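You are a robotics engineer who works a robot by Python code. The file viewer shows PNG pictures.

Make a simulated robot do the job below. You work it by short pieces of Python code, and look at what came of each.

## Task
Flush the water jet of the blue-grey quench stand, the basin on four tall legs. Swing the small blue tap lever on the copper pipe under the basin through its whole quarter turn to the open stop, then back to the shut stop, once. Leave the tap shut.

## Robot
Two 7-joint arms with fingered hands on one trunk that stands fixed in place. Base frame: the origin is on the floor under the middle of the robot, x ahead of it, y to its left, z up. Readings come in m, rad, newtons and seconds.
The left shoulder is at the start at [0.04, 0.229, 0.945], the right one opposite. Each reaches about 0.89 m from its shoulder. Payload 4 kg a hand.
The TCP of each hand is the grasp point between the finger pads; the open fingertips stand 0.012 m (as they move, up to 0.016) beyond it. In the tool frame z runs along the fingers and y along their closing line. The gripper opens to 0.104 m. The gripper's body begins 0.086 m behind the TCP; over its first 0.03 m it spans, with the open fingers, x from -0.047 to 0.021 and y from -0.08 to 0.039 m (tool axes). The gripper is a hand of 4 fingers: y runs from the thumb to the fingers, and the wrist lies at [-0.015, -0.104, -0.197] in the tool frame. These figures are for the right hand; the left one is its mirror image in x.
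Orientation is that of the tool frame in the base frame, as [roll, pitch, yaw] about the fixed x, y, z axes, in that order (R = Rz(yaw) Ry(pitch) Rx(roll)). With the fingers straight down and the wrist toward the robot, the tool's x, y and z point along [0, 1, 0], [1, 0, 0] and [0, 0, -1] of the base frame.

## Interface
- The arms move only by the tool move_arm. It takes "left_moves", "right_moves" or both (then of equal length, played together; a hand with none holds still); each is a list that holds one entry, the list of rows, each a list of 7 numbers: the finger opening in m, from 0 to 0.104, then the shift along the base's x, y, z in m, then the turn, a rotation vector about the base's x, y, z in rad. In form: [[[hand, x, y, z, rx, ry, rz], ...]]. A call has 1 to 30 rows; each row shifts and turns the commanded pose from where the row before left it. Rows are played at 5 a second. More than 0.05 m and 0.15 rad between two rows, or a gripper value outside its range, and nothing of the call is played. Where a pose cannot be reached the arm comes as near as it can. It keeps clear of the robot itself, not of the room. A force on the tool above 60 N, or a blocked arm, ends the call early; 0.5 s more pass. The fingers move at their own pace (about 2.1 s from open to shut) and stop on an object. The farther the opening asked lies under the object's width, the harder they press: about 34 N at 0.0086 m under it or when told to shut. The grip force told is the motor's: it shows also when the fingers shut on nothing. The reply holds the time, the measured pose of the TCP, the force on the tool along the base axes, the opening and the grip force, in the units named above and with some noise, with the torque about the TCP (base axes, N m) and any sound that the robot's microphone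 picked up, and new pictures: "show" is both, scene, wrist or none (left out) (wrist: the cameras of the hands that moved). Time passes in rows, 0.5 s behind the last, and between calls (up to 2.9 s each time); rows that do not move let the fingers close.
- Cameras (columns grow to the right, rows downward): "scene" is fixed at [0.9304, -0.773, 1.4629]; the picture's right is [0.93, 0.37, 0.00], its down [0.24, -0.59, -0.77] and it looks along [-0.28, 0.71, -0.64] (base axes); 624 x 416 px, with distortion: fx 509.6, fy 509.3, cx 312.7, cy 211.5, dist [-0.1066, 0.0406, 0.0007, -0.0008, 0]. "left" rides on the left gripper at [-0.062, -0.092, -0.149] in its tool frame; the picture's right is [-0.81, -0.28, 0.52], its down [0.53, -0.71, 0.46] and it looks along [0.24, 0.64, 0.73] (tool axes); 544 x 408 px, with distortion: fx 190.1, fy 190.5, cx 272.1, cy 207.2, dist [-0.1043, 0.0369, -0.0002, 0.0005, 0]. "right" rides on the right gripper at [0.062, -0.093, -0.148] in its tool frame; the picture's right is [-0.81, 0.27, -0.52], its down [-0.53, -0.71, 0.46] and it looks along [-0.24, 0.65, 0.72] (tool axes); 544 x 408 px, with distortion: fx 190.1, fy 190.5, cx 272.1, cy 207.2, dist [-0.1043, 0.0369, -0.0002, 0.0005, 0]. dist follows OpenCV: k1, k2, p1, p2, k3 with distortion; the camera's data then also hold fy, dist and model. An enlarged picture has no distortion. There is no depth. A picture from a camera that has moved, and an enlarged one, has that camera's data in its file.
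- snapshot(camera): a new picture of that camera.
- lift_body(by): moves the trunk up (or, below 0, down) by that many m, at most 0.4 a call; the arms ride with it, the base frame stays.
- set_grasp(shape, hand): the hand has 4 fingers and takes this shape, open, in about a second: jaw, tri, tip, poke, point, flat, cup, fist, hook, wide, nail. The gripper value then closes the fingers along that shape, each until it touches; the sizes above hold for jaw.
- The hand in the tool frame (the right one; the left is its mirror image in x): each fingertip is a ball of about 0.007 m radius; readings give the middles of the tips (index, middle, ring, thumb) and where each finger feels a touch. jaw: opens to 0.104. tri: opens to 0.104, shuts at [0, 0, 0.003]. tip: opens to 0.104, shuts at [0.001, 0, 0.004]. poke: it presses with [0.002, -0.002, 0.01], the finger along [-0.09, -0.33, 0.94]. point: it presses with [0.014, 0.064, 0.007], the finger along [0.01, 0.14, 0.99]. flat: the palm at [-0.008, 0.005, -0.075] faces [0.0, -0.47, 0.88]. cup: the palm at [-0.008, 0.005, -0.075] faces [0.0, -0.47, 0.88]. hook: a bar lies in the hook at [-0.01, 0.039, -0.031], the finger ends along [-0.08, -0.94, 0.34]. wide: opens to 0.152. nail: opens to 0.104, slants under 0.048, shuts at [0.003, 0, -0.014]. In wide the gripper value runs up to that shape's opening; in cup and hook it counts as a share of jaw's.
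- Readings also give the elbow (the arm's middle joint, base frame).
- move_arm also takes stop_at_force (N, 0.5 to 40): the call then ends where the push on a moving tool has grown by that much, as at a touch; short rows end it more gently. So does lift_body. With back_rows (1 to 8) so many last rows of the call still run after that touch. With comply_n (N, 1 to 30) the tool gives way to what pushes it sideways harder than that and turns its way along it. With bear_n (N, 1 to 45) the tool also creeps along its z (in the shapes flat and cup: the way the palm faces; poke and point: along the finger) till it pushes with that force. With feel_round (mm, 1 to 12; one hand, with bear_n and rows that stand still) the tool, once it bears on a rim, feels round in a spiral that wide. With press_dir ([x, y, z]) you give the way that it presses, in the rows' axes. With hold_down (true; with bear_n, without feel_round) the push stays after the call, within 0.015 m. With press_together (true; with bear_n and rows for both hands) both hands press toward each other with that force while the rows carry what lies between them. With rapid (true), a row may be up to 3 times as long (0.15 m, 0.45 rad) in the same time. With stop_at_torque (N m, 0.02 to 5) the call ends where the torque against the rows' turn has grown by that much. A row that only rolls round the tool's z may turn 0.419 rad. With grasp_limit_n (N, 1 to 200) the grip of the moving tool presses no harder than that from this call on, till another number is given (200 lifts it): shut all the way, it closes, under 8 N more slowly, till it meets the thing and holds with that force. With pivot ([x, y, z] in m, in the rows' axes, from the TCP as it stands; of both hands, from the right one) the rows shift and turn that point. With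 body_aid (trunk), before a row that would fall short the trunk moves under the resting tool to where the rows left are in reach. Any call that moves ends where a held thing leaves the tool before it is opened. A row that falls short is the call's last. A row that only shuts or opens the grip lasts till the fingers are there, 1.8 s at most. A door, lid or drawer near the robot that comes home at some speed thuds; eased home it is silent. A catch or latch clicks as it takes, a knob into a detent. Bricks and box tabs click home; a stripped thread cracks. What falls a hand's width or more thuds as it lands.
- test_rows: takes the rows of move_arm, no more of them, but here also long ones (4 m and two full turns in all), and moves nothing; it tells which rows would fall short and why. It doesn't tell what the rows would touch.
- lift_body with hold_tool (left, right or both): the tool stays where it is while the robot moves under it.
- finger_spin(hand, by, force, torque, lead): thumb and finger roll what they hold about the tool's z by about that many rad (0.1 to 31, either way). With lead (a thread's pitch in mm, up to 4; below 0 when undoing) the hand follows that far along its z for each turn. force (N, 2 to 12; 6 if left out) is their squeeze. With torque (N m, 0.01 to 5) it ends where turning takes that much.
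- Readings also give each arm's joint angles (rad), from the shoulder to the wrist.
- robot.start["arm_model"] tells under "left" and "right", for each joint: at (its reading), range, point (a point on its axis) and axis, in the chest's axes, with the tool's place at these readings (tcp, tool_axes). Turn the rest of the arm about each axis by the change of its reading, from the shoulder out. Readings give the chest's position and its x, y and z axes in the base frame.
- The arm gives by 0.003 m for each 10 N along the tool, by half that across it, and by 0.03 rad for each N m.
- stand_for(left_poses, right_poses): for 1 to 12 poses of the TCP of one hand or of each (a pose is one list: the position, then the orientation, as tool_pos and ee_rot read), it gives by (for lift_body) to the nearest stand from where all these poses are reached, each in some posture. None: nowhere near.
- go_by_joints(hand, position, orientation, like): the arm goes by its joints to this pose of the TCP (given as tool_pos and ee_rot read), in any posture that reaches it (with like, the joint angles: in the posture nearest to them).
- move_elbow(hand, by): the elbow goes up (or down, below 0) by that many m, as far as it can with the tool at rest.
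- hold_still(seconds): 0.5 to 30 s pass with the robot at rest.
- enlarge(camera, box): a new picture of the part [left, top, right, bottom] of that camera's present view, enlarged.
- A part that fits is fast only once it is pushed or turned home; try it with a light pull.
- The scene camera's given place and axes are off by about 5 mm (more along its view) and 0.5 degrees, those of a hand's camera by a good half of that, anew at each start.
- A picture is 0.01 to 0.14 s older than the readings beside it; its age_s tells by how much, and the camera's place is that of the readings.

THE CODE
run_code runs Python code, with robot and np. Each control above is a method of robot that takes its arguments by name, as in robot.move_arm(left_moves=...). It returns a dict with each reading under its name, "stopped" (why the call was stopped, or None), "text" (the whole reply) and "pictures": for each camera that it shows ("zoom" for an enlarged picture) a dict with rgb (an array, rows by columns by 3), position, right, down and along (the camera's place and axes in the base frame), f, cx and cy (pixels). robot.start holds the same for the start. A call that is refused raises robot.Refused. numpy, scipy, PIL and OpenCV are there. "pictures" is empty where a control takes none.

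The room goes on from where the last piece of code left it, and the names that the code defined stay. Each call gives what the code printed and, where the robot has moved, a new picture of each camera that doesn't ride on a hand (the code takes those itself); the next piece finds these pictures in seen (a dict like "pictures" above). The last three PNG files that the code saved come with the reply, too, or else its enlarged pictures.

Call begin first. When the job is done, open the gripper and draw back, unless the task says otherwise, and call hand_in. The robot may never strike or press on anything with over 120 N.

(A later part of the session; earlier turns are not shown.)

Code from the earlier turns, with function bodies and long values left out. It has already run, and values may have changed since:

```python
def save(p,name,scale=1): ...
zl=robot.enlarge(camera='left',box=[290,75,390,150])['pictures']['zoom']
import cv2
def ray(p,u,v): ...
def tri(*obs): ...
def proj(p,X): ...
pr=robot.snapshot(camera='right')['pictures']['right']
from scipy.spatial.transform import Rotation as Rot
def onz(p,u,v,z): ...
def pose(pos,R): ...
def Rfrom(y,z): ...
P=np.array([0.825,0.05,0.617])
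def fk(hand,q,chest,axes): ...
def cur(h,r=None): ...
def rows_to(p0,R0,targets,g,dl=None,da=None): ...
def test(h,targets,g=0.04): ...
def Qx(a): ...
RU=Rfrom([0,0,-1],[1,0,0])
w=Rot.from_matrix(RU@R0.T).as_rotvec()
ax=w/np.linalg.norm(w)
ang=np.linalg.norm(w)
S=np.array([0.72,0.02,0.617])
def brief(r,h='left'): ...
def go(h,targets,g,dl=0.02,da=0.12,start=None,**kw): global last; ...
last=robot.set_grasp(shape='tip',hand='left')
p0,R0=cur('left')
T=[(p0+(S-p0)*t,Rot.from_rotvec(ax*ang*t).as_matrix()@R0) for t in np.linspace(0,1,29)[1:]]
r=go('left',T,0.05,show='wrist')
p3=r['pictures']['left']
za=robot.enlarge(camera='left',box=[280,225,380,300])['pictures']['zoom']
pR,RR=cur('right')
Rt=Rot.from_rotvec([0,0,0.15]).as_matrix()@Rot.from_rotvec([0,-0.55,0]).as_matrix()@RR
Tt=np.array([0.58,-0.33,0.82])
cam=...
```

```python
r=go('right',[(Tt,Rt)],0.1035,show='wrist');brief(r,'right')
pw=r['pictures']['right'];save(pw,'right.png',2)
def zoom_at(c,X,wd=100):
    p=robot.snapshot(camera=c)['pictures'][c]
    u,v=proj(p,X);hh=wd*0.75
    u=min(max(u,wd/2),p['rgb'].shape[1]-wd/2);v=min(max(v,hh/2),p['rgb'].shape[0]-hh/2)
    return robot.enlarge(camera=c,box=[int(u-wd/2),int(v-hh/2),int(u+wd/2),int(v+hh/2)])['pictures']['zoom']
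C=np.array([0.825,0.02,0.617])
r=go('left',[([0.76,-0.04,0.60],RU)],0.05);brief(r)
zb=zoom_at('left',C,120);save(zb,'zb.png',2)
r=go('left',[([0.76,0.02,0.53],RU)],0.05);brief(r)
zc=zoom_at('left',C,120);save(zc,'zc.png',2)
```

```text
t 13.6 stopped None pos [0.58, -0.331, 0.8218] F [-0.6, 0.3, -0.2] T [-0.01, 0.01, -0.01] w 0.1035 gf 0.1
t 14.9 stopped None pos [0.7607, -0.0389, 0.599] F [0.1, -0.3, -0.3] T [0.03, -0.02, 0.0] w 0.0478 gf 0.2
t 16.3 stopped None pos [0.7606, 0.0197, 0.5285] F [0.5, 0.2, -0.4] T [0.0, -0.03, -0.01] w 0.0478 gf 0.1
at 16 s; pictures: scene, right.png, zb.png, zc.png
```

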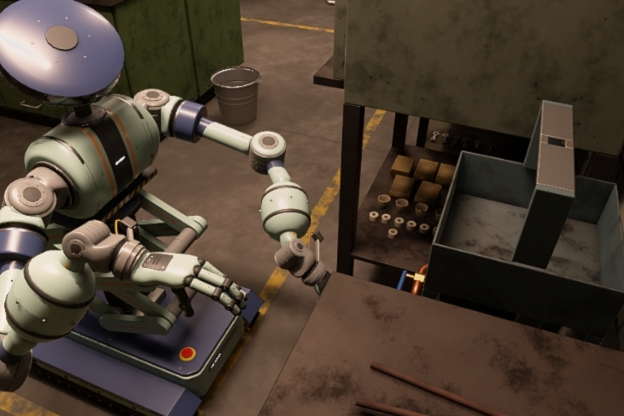

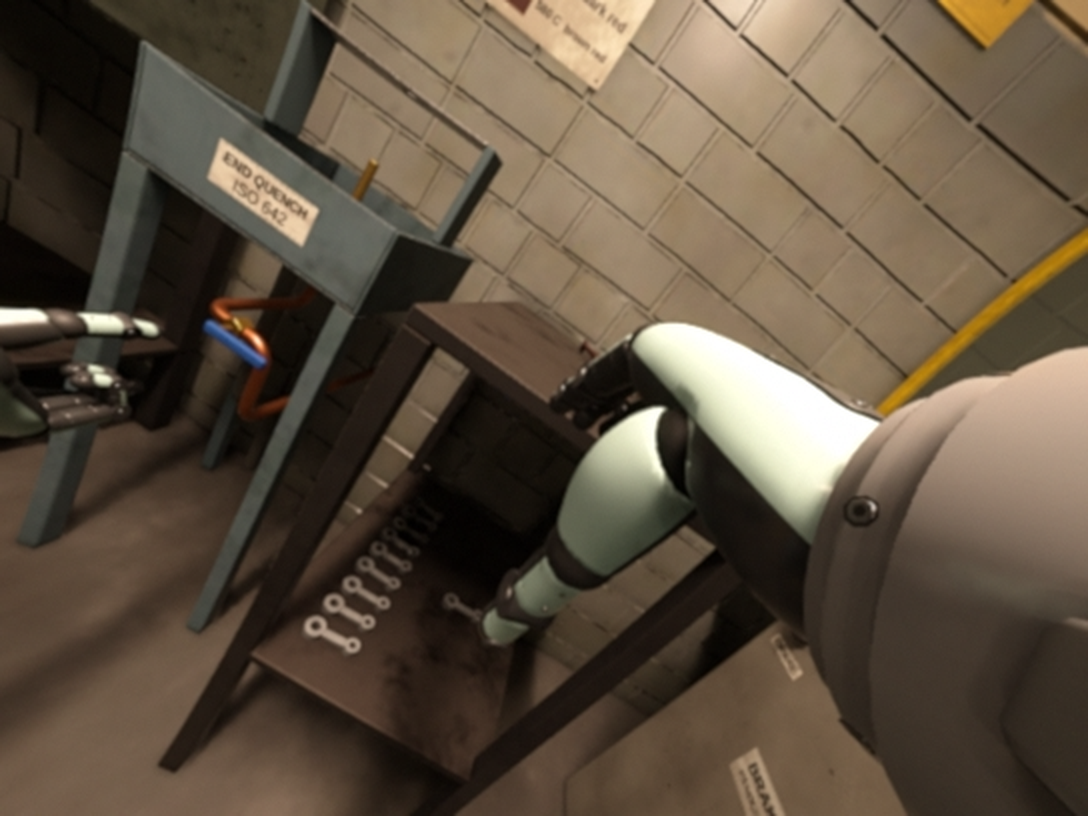

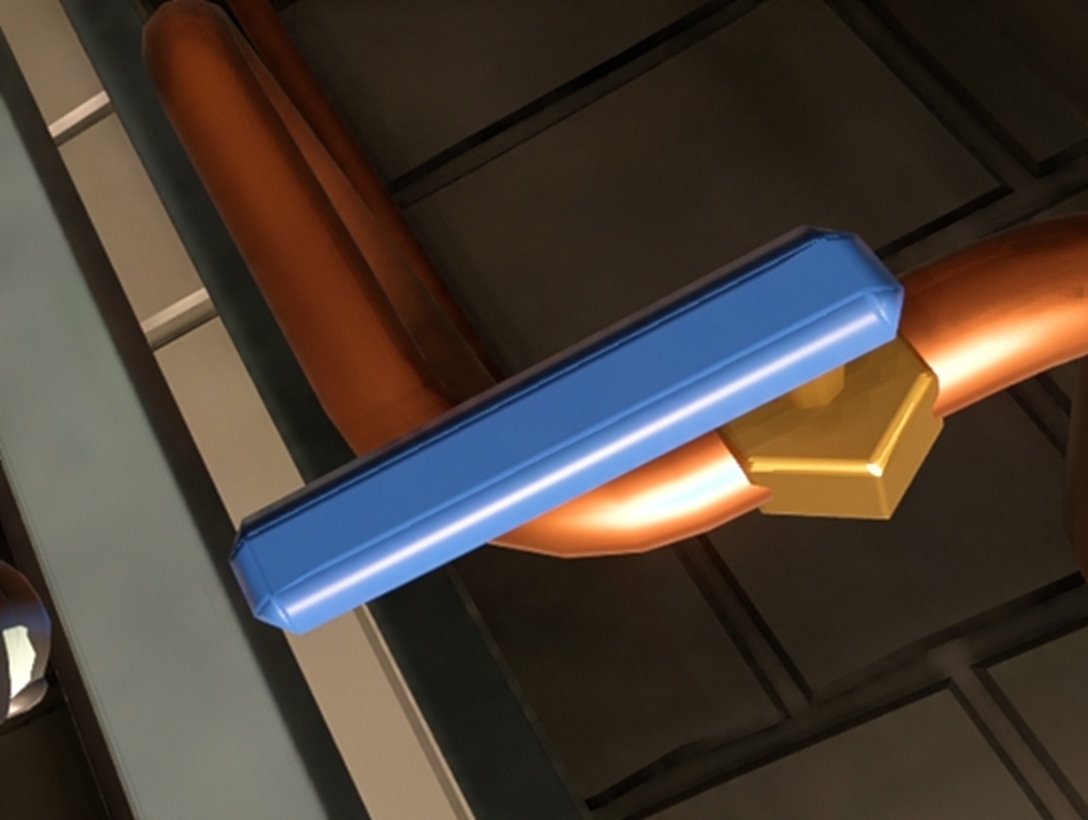

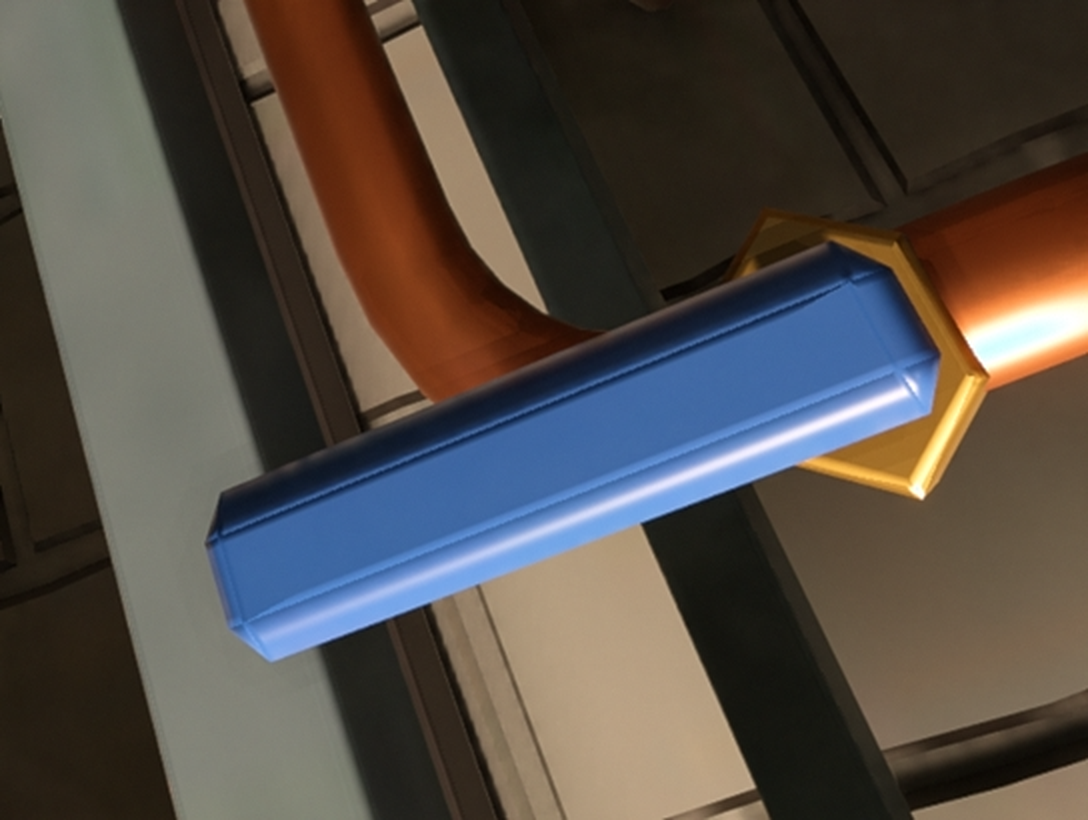

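```python
def t2(*o): return tri(*[(p,u/2,v/2) for p,u,v in o])
print('front top piv',t2((za,628,352),(zb,863,290),(zc,893,368)))
print('front bot piv',t2((za,598,295),(zb,830,237),(zc,853,279)))
print('front top tip',t2((zb,271,596),(zc,246,620)))
print('front bot tip',t2((zb,243,540),(zc,221,537)))
print('top tip',t2((zb,298,634),(zc,271,661)))
print('hex top front',t2((za,668,510),(zb,876,471),(zc,918,495)))
print('hex top front all',t2((za,668,510),(zb,876,471),(zc,918,495),(zl,424,466)))
print('hex top back',t2((za,710,546),(zb,889,519)))
print('hex up left front',t2((za,724,418),(zb,930,376),(zc,982,377)))
def onx(p,u,v,x):
    o,d=ray(p,u/2,v/2);return (o+d*(x-o[0])/d[0]).round(4)
print(zc['position'])
for nm,(u,v) in dict(hexbot=(768,212),hextop=(918,497),hexul=(985,377),hexll=(900,236)).items(): print(nm,onx(zc,u,v,0.848))
for nm,(u,v) in dict(a=(830,241),b=(928,413),c=(221,493),d=(271,661),e=(890,266),f=(940,355),g=(206,543),h=(229,628)).items(): print(nm,onx(zc,u,v,0.824))
```

```text
front top piv (array([0.8213, 0.0585, 0.6256]), [0.0015, 0.0011, 0.0013])
front bot piv (array([0.8211, 0.0592, 0.6181]), [0.0011, 0.001, 0.0013])
front top tip (array([ 0.8199, -0.0198,  0.6253]), [0.0005, 0.0005])
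front bot tip (array([ 0.8196, -0.0198,  0.6176]), [0.0004, 0.0004])
top tip (array([ 0.8235, -0.0197,  0.6296]), [0.0009, 0.0009])
hex top front (array([0.8498, 0.0506, 0.6366]), [0.0013, 0.0011, 0.0012])
hex top front all (array([0.8413, 0.0513, 0.6372]), [0.0029, 0.0012, 0.0017, 0.0025])
hex top back (array([0.8704, 0.0512, 0.6381]), [0.001, 0.001])
hex up left front (array([0.8507, 0.063 , 0.6292]), [0.0013, 0.001, 0.0009])
[0.6119 0.0812 0.6242]
hexbot [0.848  0.0502 0.6073]
hextop [0.848  0.0497 0.6361]
hexul [0.848  0.0628 0.6287]
hexll [0.848  0.0626 0.6144]
a [0.824  0.0578 0.6135]
b [0.824  0.0579 0.6293]
c [ 0.824  -0.0207  0.6134]
d [ 0.824  -0.0207  0.6291]
e [0.824  0.062  0.6174]
f [0.824  0.0619 0.6255]
g [ 0.824  -0.0245  0.6172]
h [ 0.824  -0.0247  0.6251]
at 16 s; pictures: none, as the robot has not moved
```

```python
P=np.array([0.823,0.050,0.6215]);rad=0.058
G=P+np.array([0,-rad,0])
r=go('left',[(G+[-0.05,0,0],RU)],0.045);brief(r)
r=go('left',[(G,RU)],0.045,dl=0.005,stop_at_force=4);brief(r)
last=robot.hold_still(seconds=0.5);print(last['text'])
save(zoom_at('left',G,120),'a.png',2)
save(zoom_at('right',G,70),'b.png',2)
save(robot.enlarge(camera='scene',box=[350,240,454,310])['pictures']['zoom'],'c.png',1.5)
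```

```text
t 17.6 stopped None pos [0.7723, -0.0082, 0.624] F [0.0, -0.4, 0.3] T [-0.02, 0.02, 0.01] w 0.0444 gf 0.0
t 20.3 stopped None pos [0.8224, -0.0088, 0.62] F [-0.2, 0.0, -0.9] T [0.02, -0.04, 0.0] w 0.0444 gf 0.0
time: 20.8
left_tool_pos: [0.8225, -0.0084, 0.6198]
left_ee_rot: [-1.568, 0.001, -1.581]
left_wrist_force: [0.5, 0.6, 1.1]
left_mean force: [-0.26, 0.13, -0.11]
left_ft_torque: [-0.03, 0.01, 0.04]
left_gripper_width: 0.0444
left_grip_force: 0.1
left_shape: tip
left_fingertips: [[-0.0005, 0.0296, 0.0045], [0.0094, -0.0041, -0.0471], [0.0242, -0.0071, -0.0553], [0.0005, -0.0312, 0.0028]]
left_joint angles: [1.494, -0.021, -1.653, 0.817, 0.717, -0.92, -1.963]
left_elbow: [0.3845, 0.1888, 0.7664]
right_tool_pos: [0.5801, -0.331, 0.8219]
right_ee_rot: [2.595, 0.005, 1.721]
right_wrist_force: [-0.2, -0.3, 0.2]
right_mean force: [0.09, 0.05, -0.01]
right_ft_torque: [0.0, 0.01, 0.02]
right_gripper_width: 0.1035
right_grip_force: 0.0
right_shape: jaw
right_fingertips: [[0.0061, 0.0582, 0.0021], [-0.0112, 0.0592, 0.0042], [-0.0277, 0.0591, 0.0007], [-0.0003, -0.0585, 0.0019]]
right_joint angles: [0.96, 0.997, -0.265, 2.051, 0.941, -1.349, 0.464]
right_elbow: [0.2181, -0.5164, 0.7072]
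trunk travel left (down, up): [0.0, 0.507]
chest position: [0.0096, -0.0001, 0.7965]
chest axes: [[0.9999, 0.0, -0.0137], [0.0, 1.0, 0.0], [0.0137, 0.0, 0.9999]]
at 21 s; pictures: scene, a.png, b.png, c.png
```

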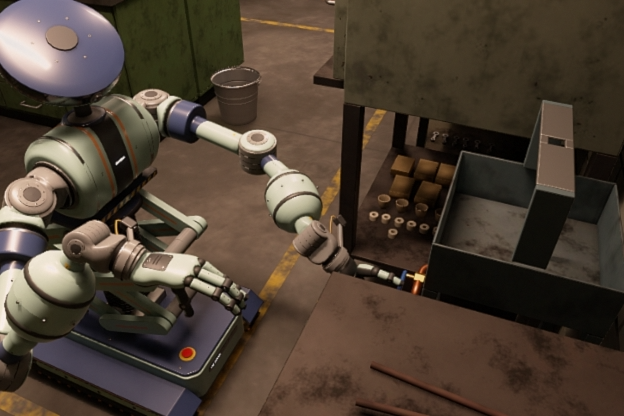

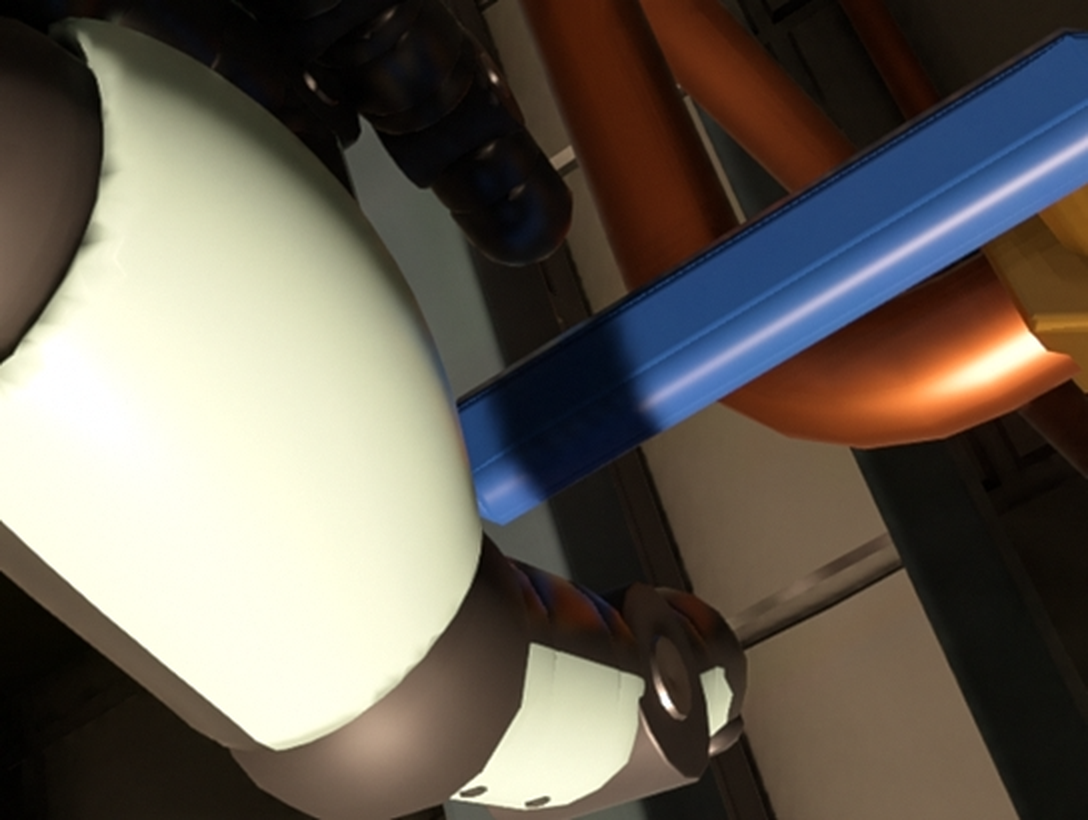

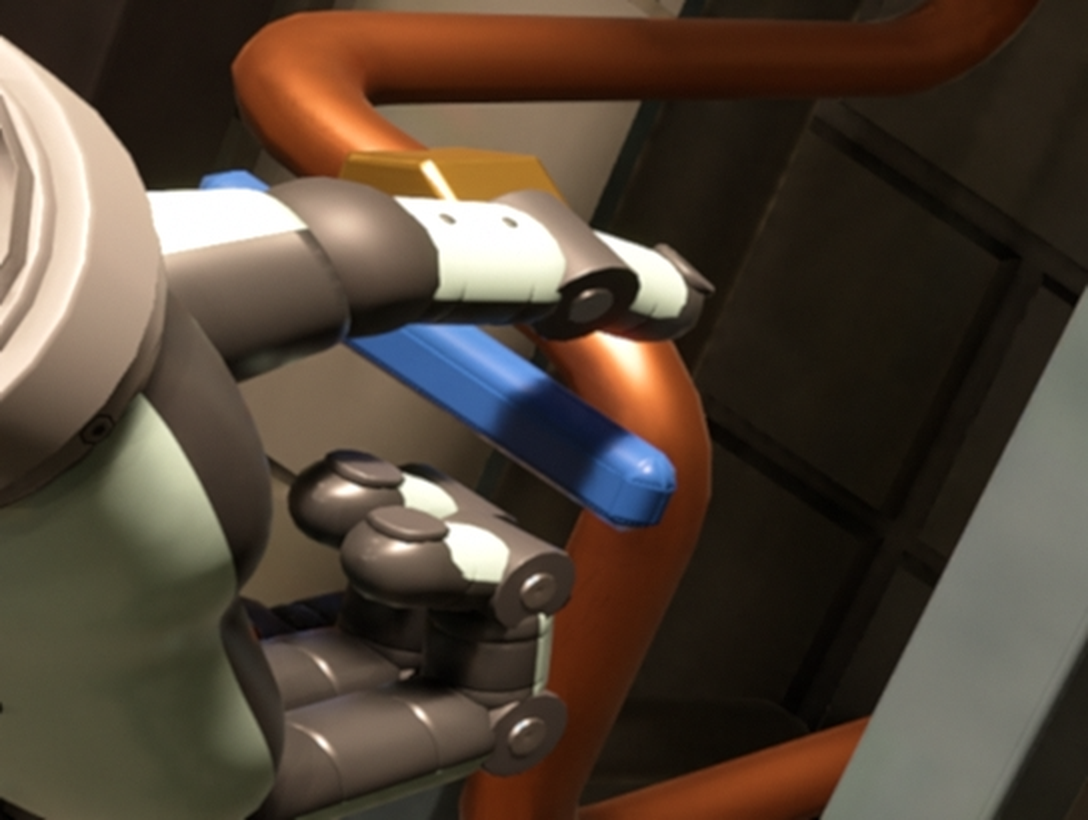

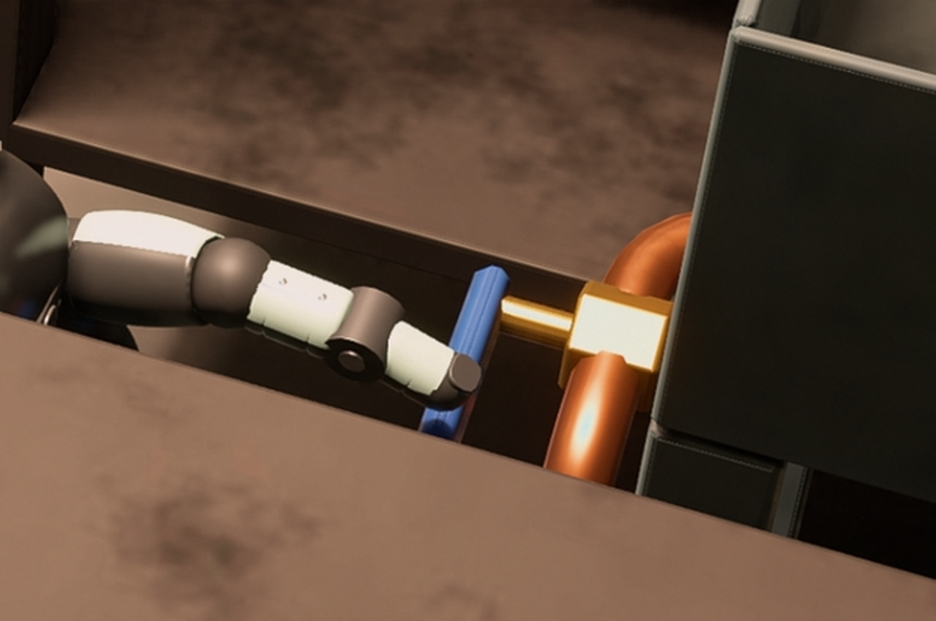

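```python
last=robot.move_arm(left_moves=[[[0.045,0.0008,0,0.0012,0,0,0]]]);brief(last)
last=robot.move_arm(left_moves=[[[0.024,0,0,0,0,0,0],[0.0,0,0,0,0,0,0]]+[[0.0,0,0,0,0,0,0]]*4],grasp_limit_n=12)
print(last['text'])
save(zoom_at('left',G,120),'a.png',2)
save(zoom_at('right',G,70),'b.png',2)
```

```text
t 21.3 stopped None pos [0.8251, -0.0076, 0.6222] F [1.1, 0.4, 0.0] T [0.01, 0.02, 0.01] w 0.0444 gf 0.1
time: 24.7
left_tool_pos: [0.8247, -0.0076, 0.6218]
left_ee_rot: [-1.572, -0.001, -1.579]
left_wrist_force: [1.5, 0.5, 1.3]
left_mean force: [0.38, -0.09, 0.44]
left_ft_torque: [-0.03, 0.01, 0.0]
left_gripper_width: 0.0153
left_grip_force: 11.9
left_shape: tip
left_fingertips: [[0.0007, 0.0137, 0.0036], [0.0091, -0.0035, -0.0578], [0.0254, -0.0054, -0.0653], [0.0001, -0.0104, 0.0023]]
left_touch: [[0.0004, 0.0104, 0.0028], -, -, [-0.0002, -0.0061, 0.0024]]
left_joint angles: [1.496, -0.026, -1.646, 0.803, 0.73, -0.918, -1.977]
left_elbow: [0.3831, 0.1913, 0.7721]
right_tool_pos: [0.58, -0.331, 0.8219]
right_ee_rot: [2.595, 0.005, 1.721]
right_wrist_force: [-0.2, 0.0, 0.3]
right_mean force: [-0.05, 0.02, 0.09]
right_ft_torque: [-0.03, 0.01, -0.01]
right_gripper_width: 0.1035
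right_grip_force: 0.0
right_shape: jaw
right_fingertips: [[0.0061, 0.0582, 0.0021], [-0.0112, 0.0592, 0.0042], [-0.0277, 0.0591, 0.0007], [-0.0003, -0.0585, 0.0019]]
right_joint angles: [0.96, 0.997, -0.265, 2.051, 0.941, -1.349, 0.464]
right_elbow: [0.2181, -0.5164, 0.7072]
left joints allow a turn about the tool's z of: [0.524, -2.618]
trunk travel left (down, up): [0.0, 0.507]
chest position: [0.0096, -0.0001, 0.7965]
chest axes: [[0.9999, 0.0, -0.0136], [0.0, 1.0, 0.0], [0.0136, 0.0, 0.9999]]
at 25 s; pictures: scene, a.png, b.png
```

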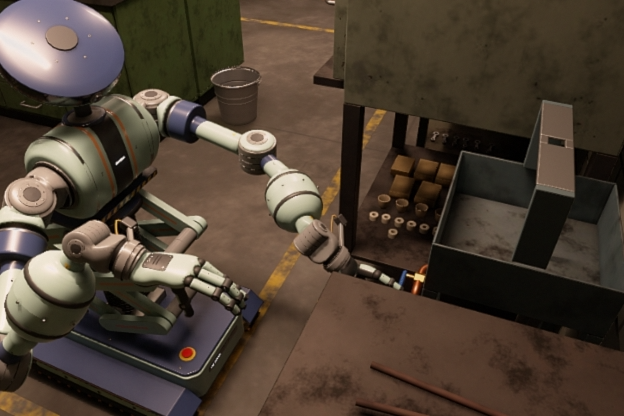

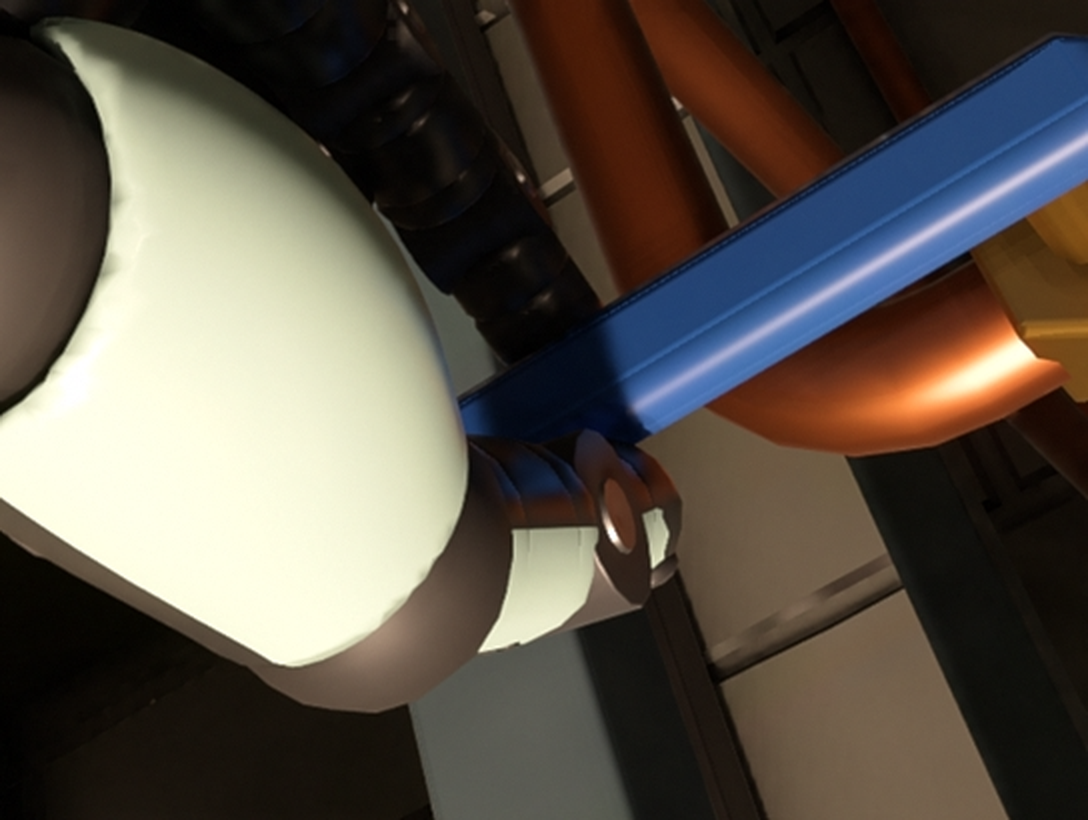

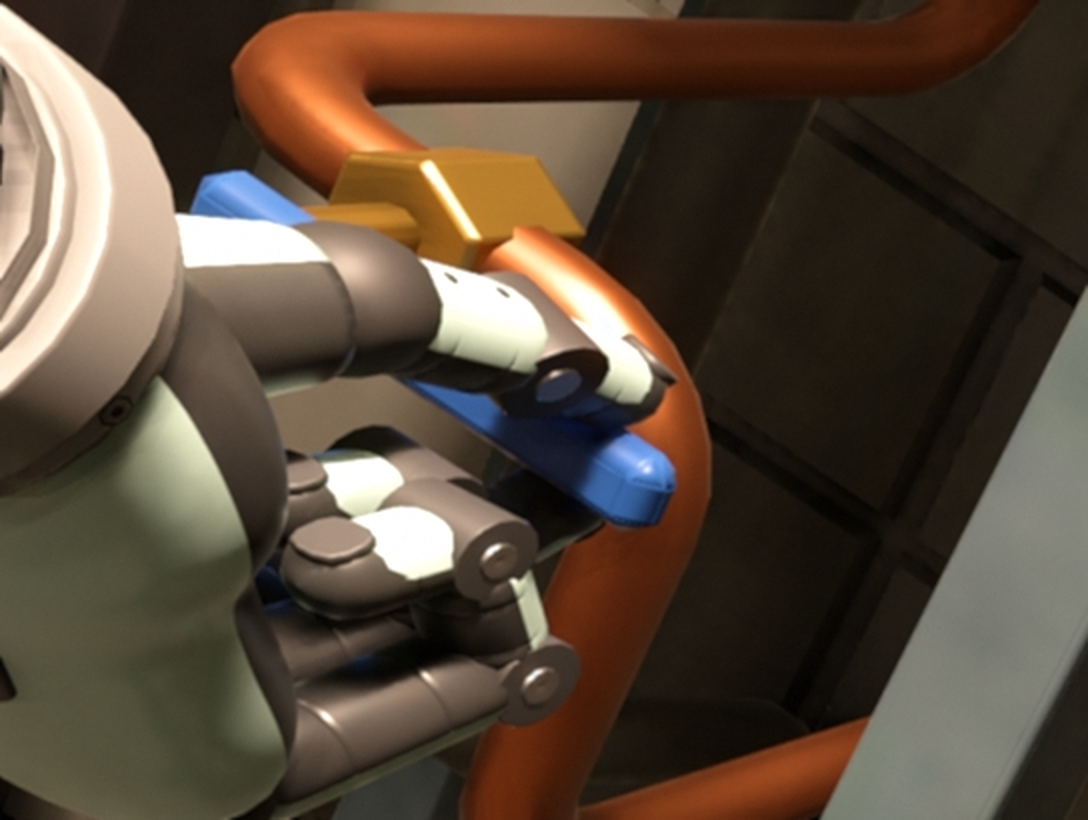

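```python
P=np.array([0.8247,0.050,0.6203])
def ang_of(r):
    p,R=cur('left',r);d=p-P
    hand=-Rot.from_matrix(R@RU.T).as_rotvec()[0]
    return round(float(np.degrees(np.arctan2(d[2],-d[1]))),1),round(float(np.hypot(d[1],d[2])),4),round(float(np.degrees(hand)),1)
def swing(da,n,f,still=0):
    global last
    p,R=cur('left')
    piv=P-p;piv[0]=0
    rows=[[0.0,0,0,0,-da/n,0,0]]*n+[[0.0]*7]*still
    last=robot.move_arm(left_moves=[rows],pivot=list(map(float,piv)),stop_at_force=f)
    brief(last);print('  ang',ang_of(last),'touch',last.get('left_touch'),'mean',last.get('left_mean force'),[l for l in last['text'].split('\n') if 'sound' in l or 'heard' in l or 'micro' in l])
    return last
n0=robot.enlarge(camera='right',box=[140,0,260,110])['pictures']['zoom'];save(n0,'n0.png',1.5)
print(ang_of(last))
swing(0.15,6,6,still=3)
print(last['text'])
save(zoom_at('right',G,70),'b.png',2)
```

```text
(1.5, 0.0576, 0.1)
t 26.7 stopped None pos [0.8246, -0.0071, 0.6305] F [-1.6, 1.9, -2.5] T [0.03, 0.04, 0.02] w 0.0152 gf 11.6
  ang (10.1, 0.058, 8.5) touch [[0.001, 0.0109, 0.0028], None, None, [0.0007, -0.0049, 0.0022]] mean [-1.87, 1.8, -2.1] []
time: 26.7
left_tool_pos: [0.8246, -0.0071, 0.6305]
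left_ee_rot: [-1.572, -0.148, -1.579]
left_wrist_force: [-1.6, 1.9, -2.5]
left_mean force: [-1.87, 1.8, -2.1]
left_ft_torque: [0.03, 0.04, 0.02]
left_gripper_width: 0.0152
left_grip_force: 11.6
left_shape: tip
left_fingertips: [[0.0003, 0.0152, 0.0029], [0.0087, -0.0026, -0.0587], [0.0252, -0.0037, -0.0652], [0.0002, -0.0102, 0.0019]]
left_touch: [[0.001, 0.0109, 0.0028], -, -, [0.0007, -0.0049, 0.0022]]
left_joint angles: [1.489, 0.03, -1.59, 0.867, 0.742, -0.867, -1.913]
left_elbow: [0.3844, 0.208, 0.7668]
right_tool_pos: [0.5802, -0.3309, 0.8218]
right_ee_rot: [2.595, 0.005, 1.721]
right_wrist_force: [0.7, -0.6, 0.4]
right_mean force: [-0.08, -0.01, 0.1]
right_ft_torque: [-0.01, -0.01, 0.0]
right_gripper_width: 0.1035
right_grip_force: 0.0
right_shape: jaw
right_fingertips: [[0.0061, 0.0582, 0.0021], [-0.0112, 0.0592, 0.0042], [-0.0277, 0.0591, 0.0007], [-0.0003, -0.0585, 0.0019]]
right_joint angles: [0.96, 0.997, -0.265, 2.051, 0.941, -1.349, 0.464]
right_elbow: [0.2181, -0.5164, 0.7072]
left joints allow a turn about the tool's z of: [0.698, -2.443]
trunk travel left (down, up): [0.0, 0.507]
chest position: [0.0097, -0.0, 0.7965]
chest axes: [[0.9999, 0.0, -0.0138], [0.0, 1.0, -0.0001], [0.0138, 0.0001, 0.9999]]
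at 27 s; pictures: scene, n0.png, b.png
```

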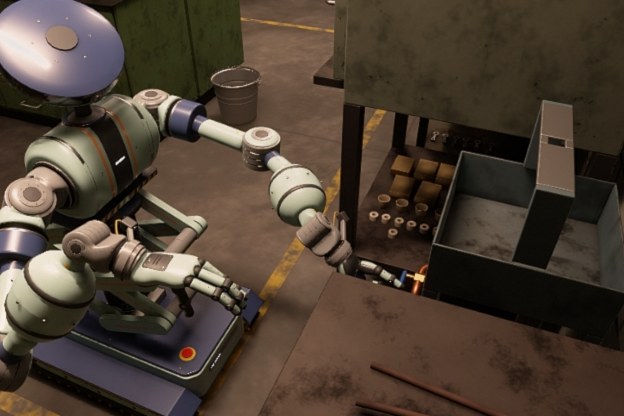

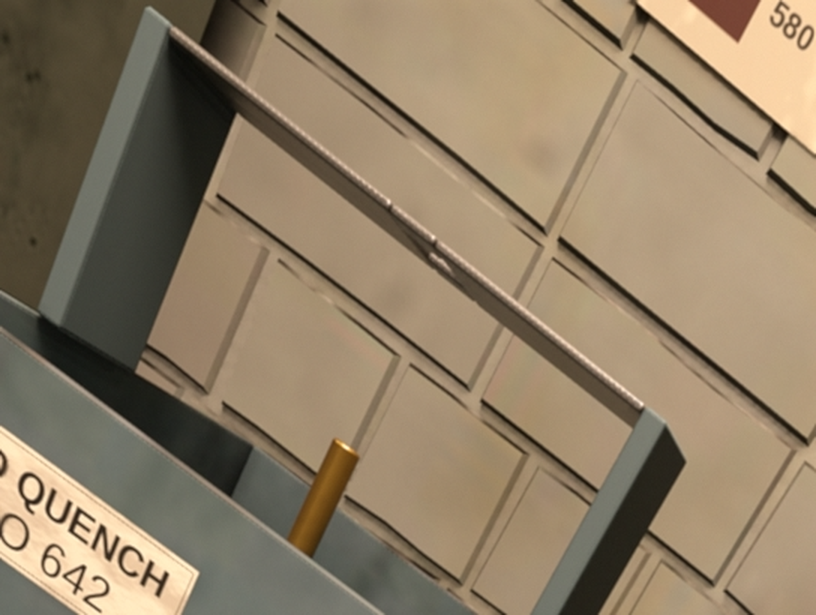

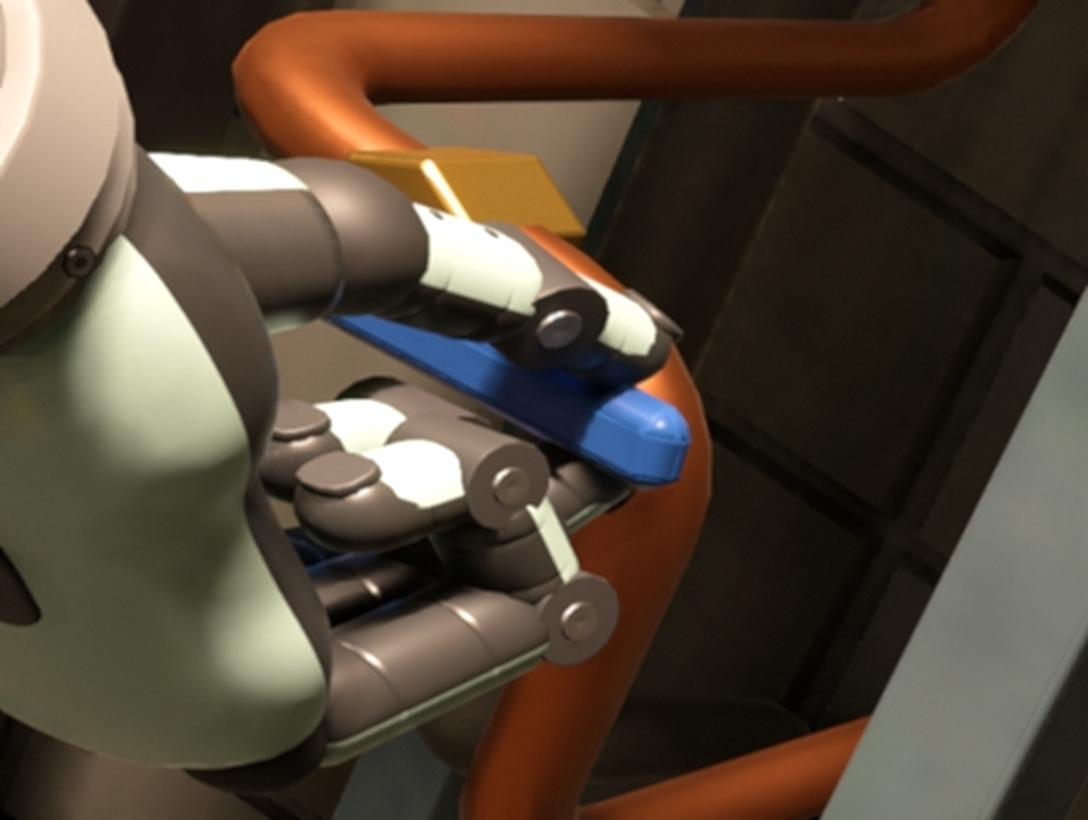

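```python
for k in range(4):
    r=swing(0.31,7,7,still=2)
    if r['stopped'] or r['left_gripper_width']<0.011 or np.linalg.norm(r['left_wrist_force'])>9: break
print(last['text'])
save(robot.enlarge(camera='right',box=[140,0,260,110])['pictures']['zoom'],'n1.png',1.5)
save(zoom_at('right',P+[0,0,0.02],80),'b.png',2)
save(zoom_at('left',P+[0,0,0.02],160),'a.png',2)
```

```text
t 28.7 stopped None pos [0.8235, -0.0021, 0.6466] F [-0.6, 1.5, -2.3] T [-0.01, 0.04, 0.02] w 0.0152 gf 12.5
  ang (26.8, 0.0584, 26.4) touch [[-0.0002, 0.0117, 0.0031], None, None, [-0.0004, -0.0059, 0.0022]] mean [-0.94, 1.52, -2.38] []
t 30.7 stopped None pos [0.8251, 0.0096, 0.6618] F [-1.5, 1.1, -4.7] T [0.03, 0.02, -0.03] w 0.0152 gf 12.2
  ang (45.8, 0.0579, 44.3) touch [[0.0003, 0.011, 0.0032], None, None, [0.0005, -0.0049, 0.002]] mean [-1.51, 0.73, -3.46] []
t 32.7 stopped None pos [0.8243, 0.0242, 0.673] F [-2.5, 1.0, -2.1] T [0.04, 0.02, -0.03] w 0.0152 gf 11.6
  ang (63.9, 0.0587, 62.0) touch [[0.0, 0.0108, 0.0033], None, None, [-0.0007, -0.0048, 0.0021]] mean [-0.83, 0.13, -3.65] []
t 34.7 stopped None pos [0.8236, 0.0412, 0.678] F [-0.6, -2.1, -3.1] T [0.01, -0.01, -0.05] w 0.0161 gf 12.1
  ang (81.3, 0.0584, 79.9) touch [[-0.0013, 0.0111, 0.0032], None, None, [-0.0005, -0.0048, 0.002]] mean [0.05, -1.44, -2.85] []
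time: 34.7
left_tool_pos: [0.8236, 0.0412, 0.678]
left_ee_rot: [-1.536, -1.394, -1.609]
left_wrist_force: [-0.6, -2.1, -3.1]
left_mean force: [0.05, -1.44, -2.85]
left_ft_torque: [0.01, -0.01, -0.05]
left_gripper_width: 0.0161
left_grip_force: 12.1
left_shape: tip
left_fingertips: [[-0.0008, 0.015, 0.0024], [0.0087, -0.0026, -0.0587], [0.0252, -0.0037, -0.0652], [-0.0014, -0.0108, 0.0013]]
left_touch: [[-0.0013, 0.0111, 0.0032], -, -, [-0.0005, -0.0048, 0.002]]
left_joint angles: [1.218, 0.351, -1.138, 1.143, 0.909, -0.222, -1.494]
left_elbow: [0.3567, 0.3209, 0.6915]
right_tool_pos: [0.5803, -0.3311, 0.8216]
right_ee_rot: [2.595, 0.005, 1.721]
right_wrist_force: [0.3, -0.1, 0.1]
right_mean force: [-0.17, 0.26, -0.5]
right_ft_torque: [-0.01, 0.03, -0.01]
right_gripper_width: 0.1035
right_grip_force: 0.0
right_shape: jaw
right_fingertips: [[0.0061, 0.0582, 0.0021], [-0.0112, 0.0592, 0.0042], [-0.0277, 0.0591, 0.0007], [-0.0003, -0.0585, 0.0019]]
right_joint angles: [0.967, 0.995, -0.267, 2.047, 0.942, -1.353, 0.463]
right_elbow: [0.214, -0.5106, 0.7076]
left joints allow a turn about the tool's z of: [2.618, -2.094]
trunk travel left (down, up): [0.0, 0.507]
chest position: [0.0112, 0.0, 0.7942]
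chest axes: [[0.9999, 0.0, -0.0141], [0.0, 1.0, 0.0001], [0.0141, -0.0001, 0.9999]]
at 35 s; pictures: scene, n1.png, b.png, a.png
```

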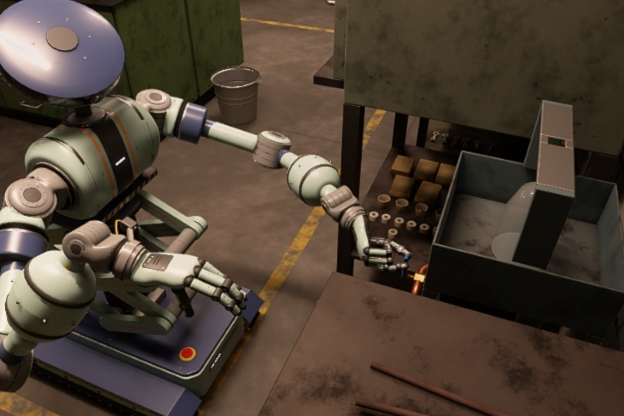

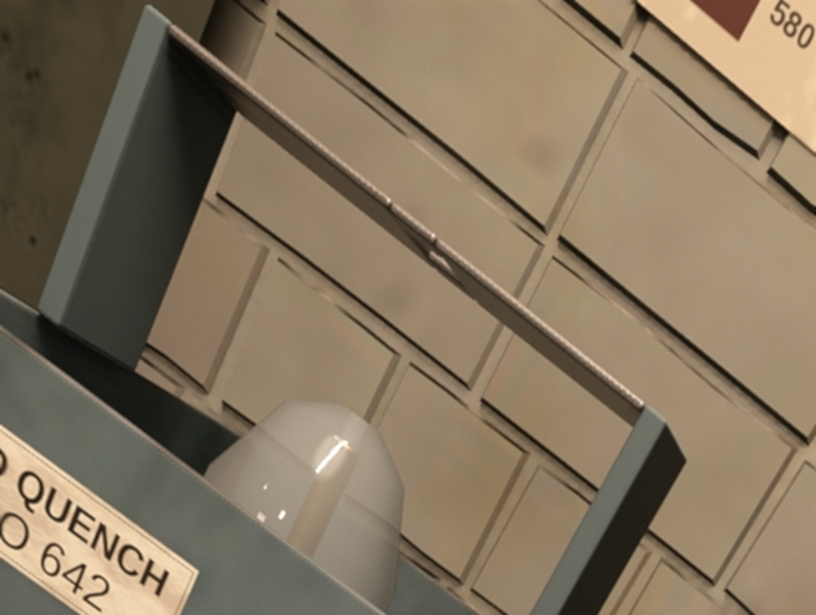

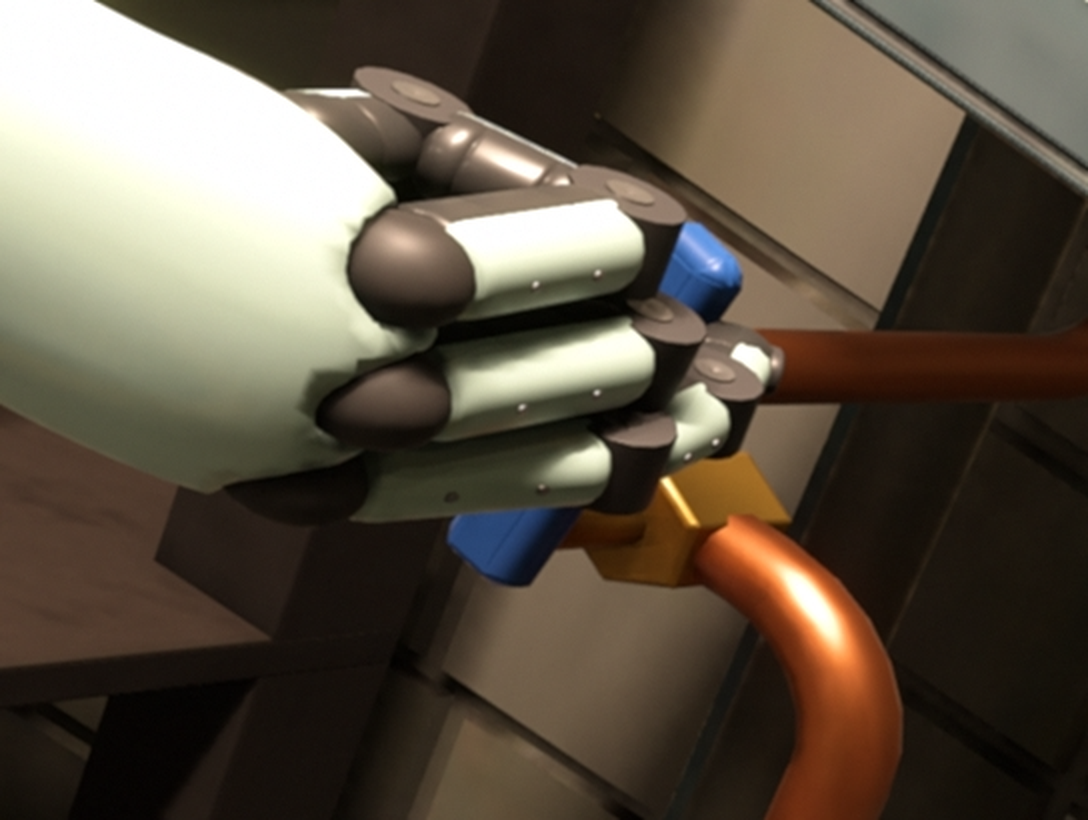

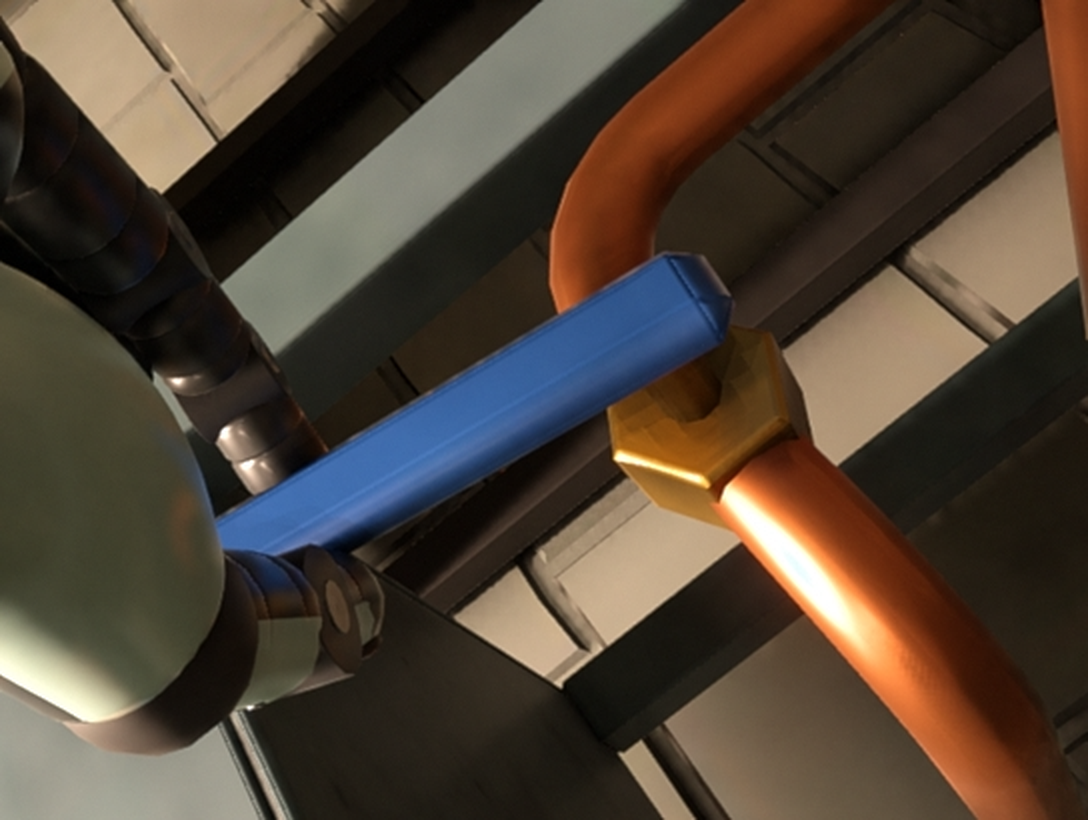

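```python
def lever_angle(p,x=0.8245,lo=0.0,hi=0.035):
    im=p['rgb'].astype(float)
    ys=np.arange(-0.05,0.15,0.0003);zs_=np.arange(0.55,0.73,0.0003)
    Y,Z=np.meshgrid(ys,zs_);D=np.stack([np.full_like(Y,x),Y,Z],-1)-p['position']
    dz=D@p['along'];u=p['cx']+p['f']*(D@p['right'])/dz;v=p['cy']+p['f']*(D@p['down'])/dz
    W=cv2.remap(im.astype(np.float32),u.astype(np.float32),v.astype(np.float32),cv2.INTER_LINEAR)
    m=(W[...,2]>1.5*W[...,0]+5)&(W[...,2]>35)
    pts=np.column_stack([-(Y[m]-P[1]),Z[m]-P[2]])
    pts=pts[np.linalg.norm(pts,axis=1)<0.09]
    c=pts.mean(0);a=np.arctan2(c[1],c[0])
    for _ in range(4):
        e=np.array([np.cos(a),np.sin(a)]);n=np.array([-e[1],e[0]])
        s=pts@e;t=pts@n;S_=[];T_=[]
        for s0 in np.arange(lo,hi,0.002):
            k=(s>=s0)&(s<s0+0.002)
            if k.sum()>20:S_.append(s0+0.001);T_.append(t[k].mean())
        a+=np.arctan(np.polyfit(S_,T_,1)[0])
    return round(float(np.degrees(a)),1)
print('start angle',lever_angle(zb),lever_angle(zc),lever_angle(za))
def ftan(r):
    a=np.radians(ang_of(r)[0]);F=np.array(r.get('left_mean force') or r['left_wrist_force'])
    return round(float(F@np.array([0,np.sin(a),np.cos(a)])),2)
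def look():
    p,R=cur('left');zz=zoom_at('left',(P+p)/2,130);return zz,lever_angle(zz)
print('now',look()[1])
for k,da in enumerate([0.14,0.05,0.04,0.04,0.04,0.04]):
    r=swing(da,3,6,still=3)
    zz,la=look();print('  ftan',ftan(r),'lever',la)
    if r['stopped'] or ftan(r)<-6.5 or r['left_gripper_width']<0.011: break
save(zz,'a.png',2)
save(robot.enlarge(camera='right',box=[140,0,260,110])['pictures']['zoom'],'n1.png',1.5)
```

```text
start angle -0.2 0.1 -0.3
now 78.7
t 36.1 stopped None pos [0.824, 0.0485, 0.6779] F [2.4, -1.2, -2.4] T [-0.02, 0.05, -0.03] w 0.0161 gf 12.0
  ang (88.5, 0.0576, 87.8) touch [[-0.0004, 0.011, 0.0037], None, None, [-0.0008, -0.0052, 0.0022]] mean [1.53, -1.45, -2.91] []
  ftan -1.53 lever 86.9
t 37.5 stopped None pos [0.8252, 0.0518, 0.6795] F [-0.8, -1.5, -3.9] T [0.05, 0.0, 0.01] w 0.0163 gf 11.8
  ang (91.7, 0.0592, 90.7) touch [[-0.0003, 0.0099, 0.0035], None, None, [-0.0016, -0.0062, 0.003]] mean [-0.63, -1.69, -2.8] []
  ftan -1.61 lever 88.6
t 38.9 stopped None pos [0.824, 0.0524, 0.6792] F [0.1, -4.0, -2.7] T [0.03, 0.0, 0.0] w 0.0161 gf 12.2
  ang (92.3, 0.0589, 92.8) touch [[-0.0011, 0.0107, 0.002], None, None, [-0.0009, -0.0044, 0.0031]] mean [0.87, -3.21, -2.57] []
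  ftan -3.1 lever 89.1
t 40.3 stopped None pos [0.8234, 0.0546, 0.6791] F [2.1, -6.6, -2.5] T [0.02, 0.02, 0.02] w 0.0156 gf 12.2
  ang (94.5, 0.059, 95.2) touch [[-0.0005, 0.0117, 0.003], None, None, [-0.0008, -0.0039, 0.0015]] mean [2.19, -5.82, -2.9] []
  ftan -5.57 lever 89.4
t 41.7 stopped None pos [0.8233, 0.0543, 0.6793] F [2.5, -8.4, -2.4] T [0.1, 0.0, -0.02] w 0.0154 gf 11.9
  ang (94.2, 0.0592, 97.4) touch [[-0.001, 0.0125, 0.0044], None, None, [-0.0011, -0.0031, 0.0027]] mean [1.55, -8.31, -3.4] []
  ftan -8.04 lever 88.8
at 42 s; pictures: scene, a.png, n1.png
```

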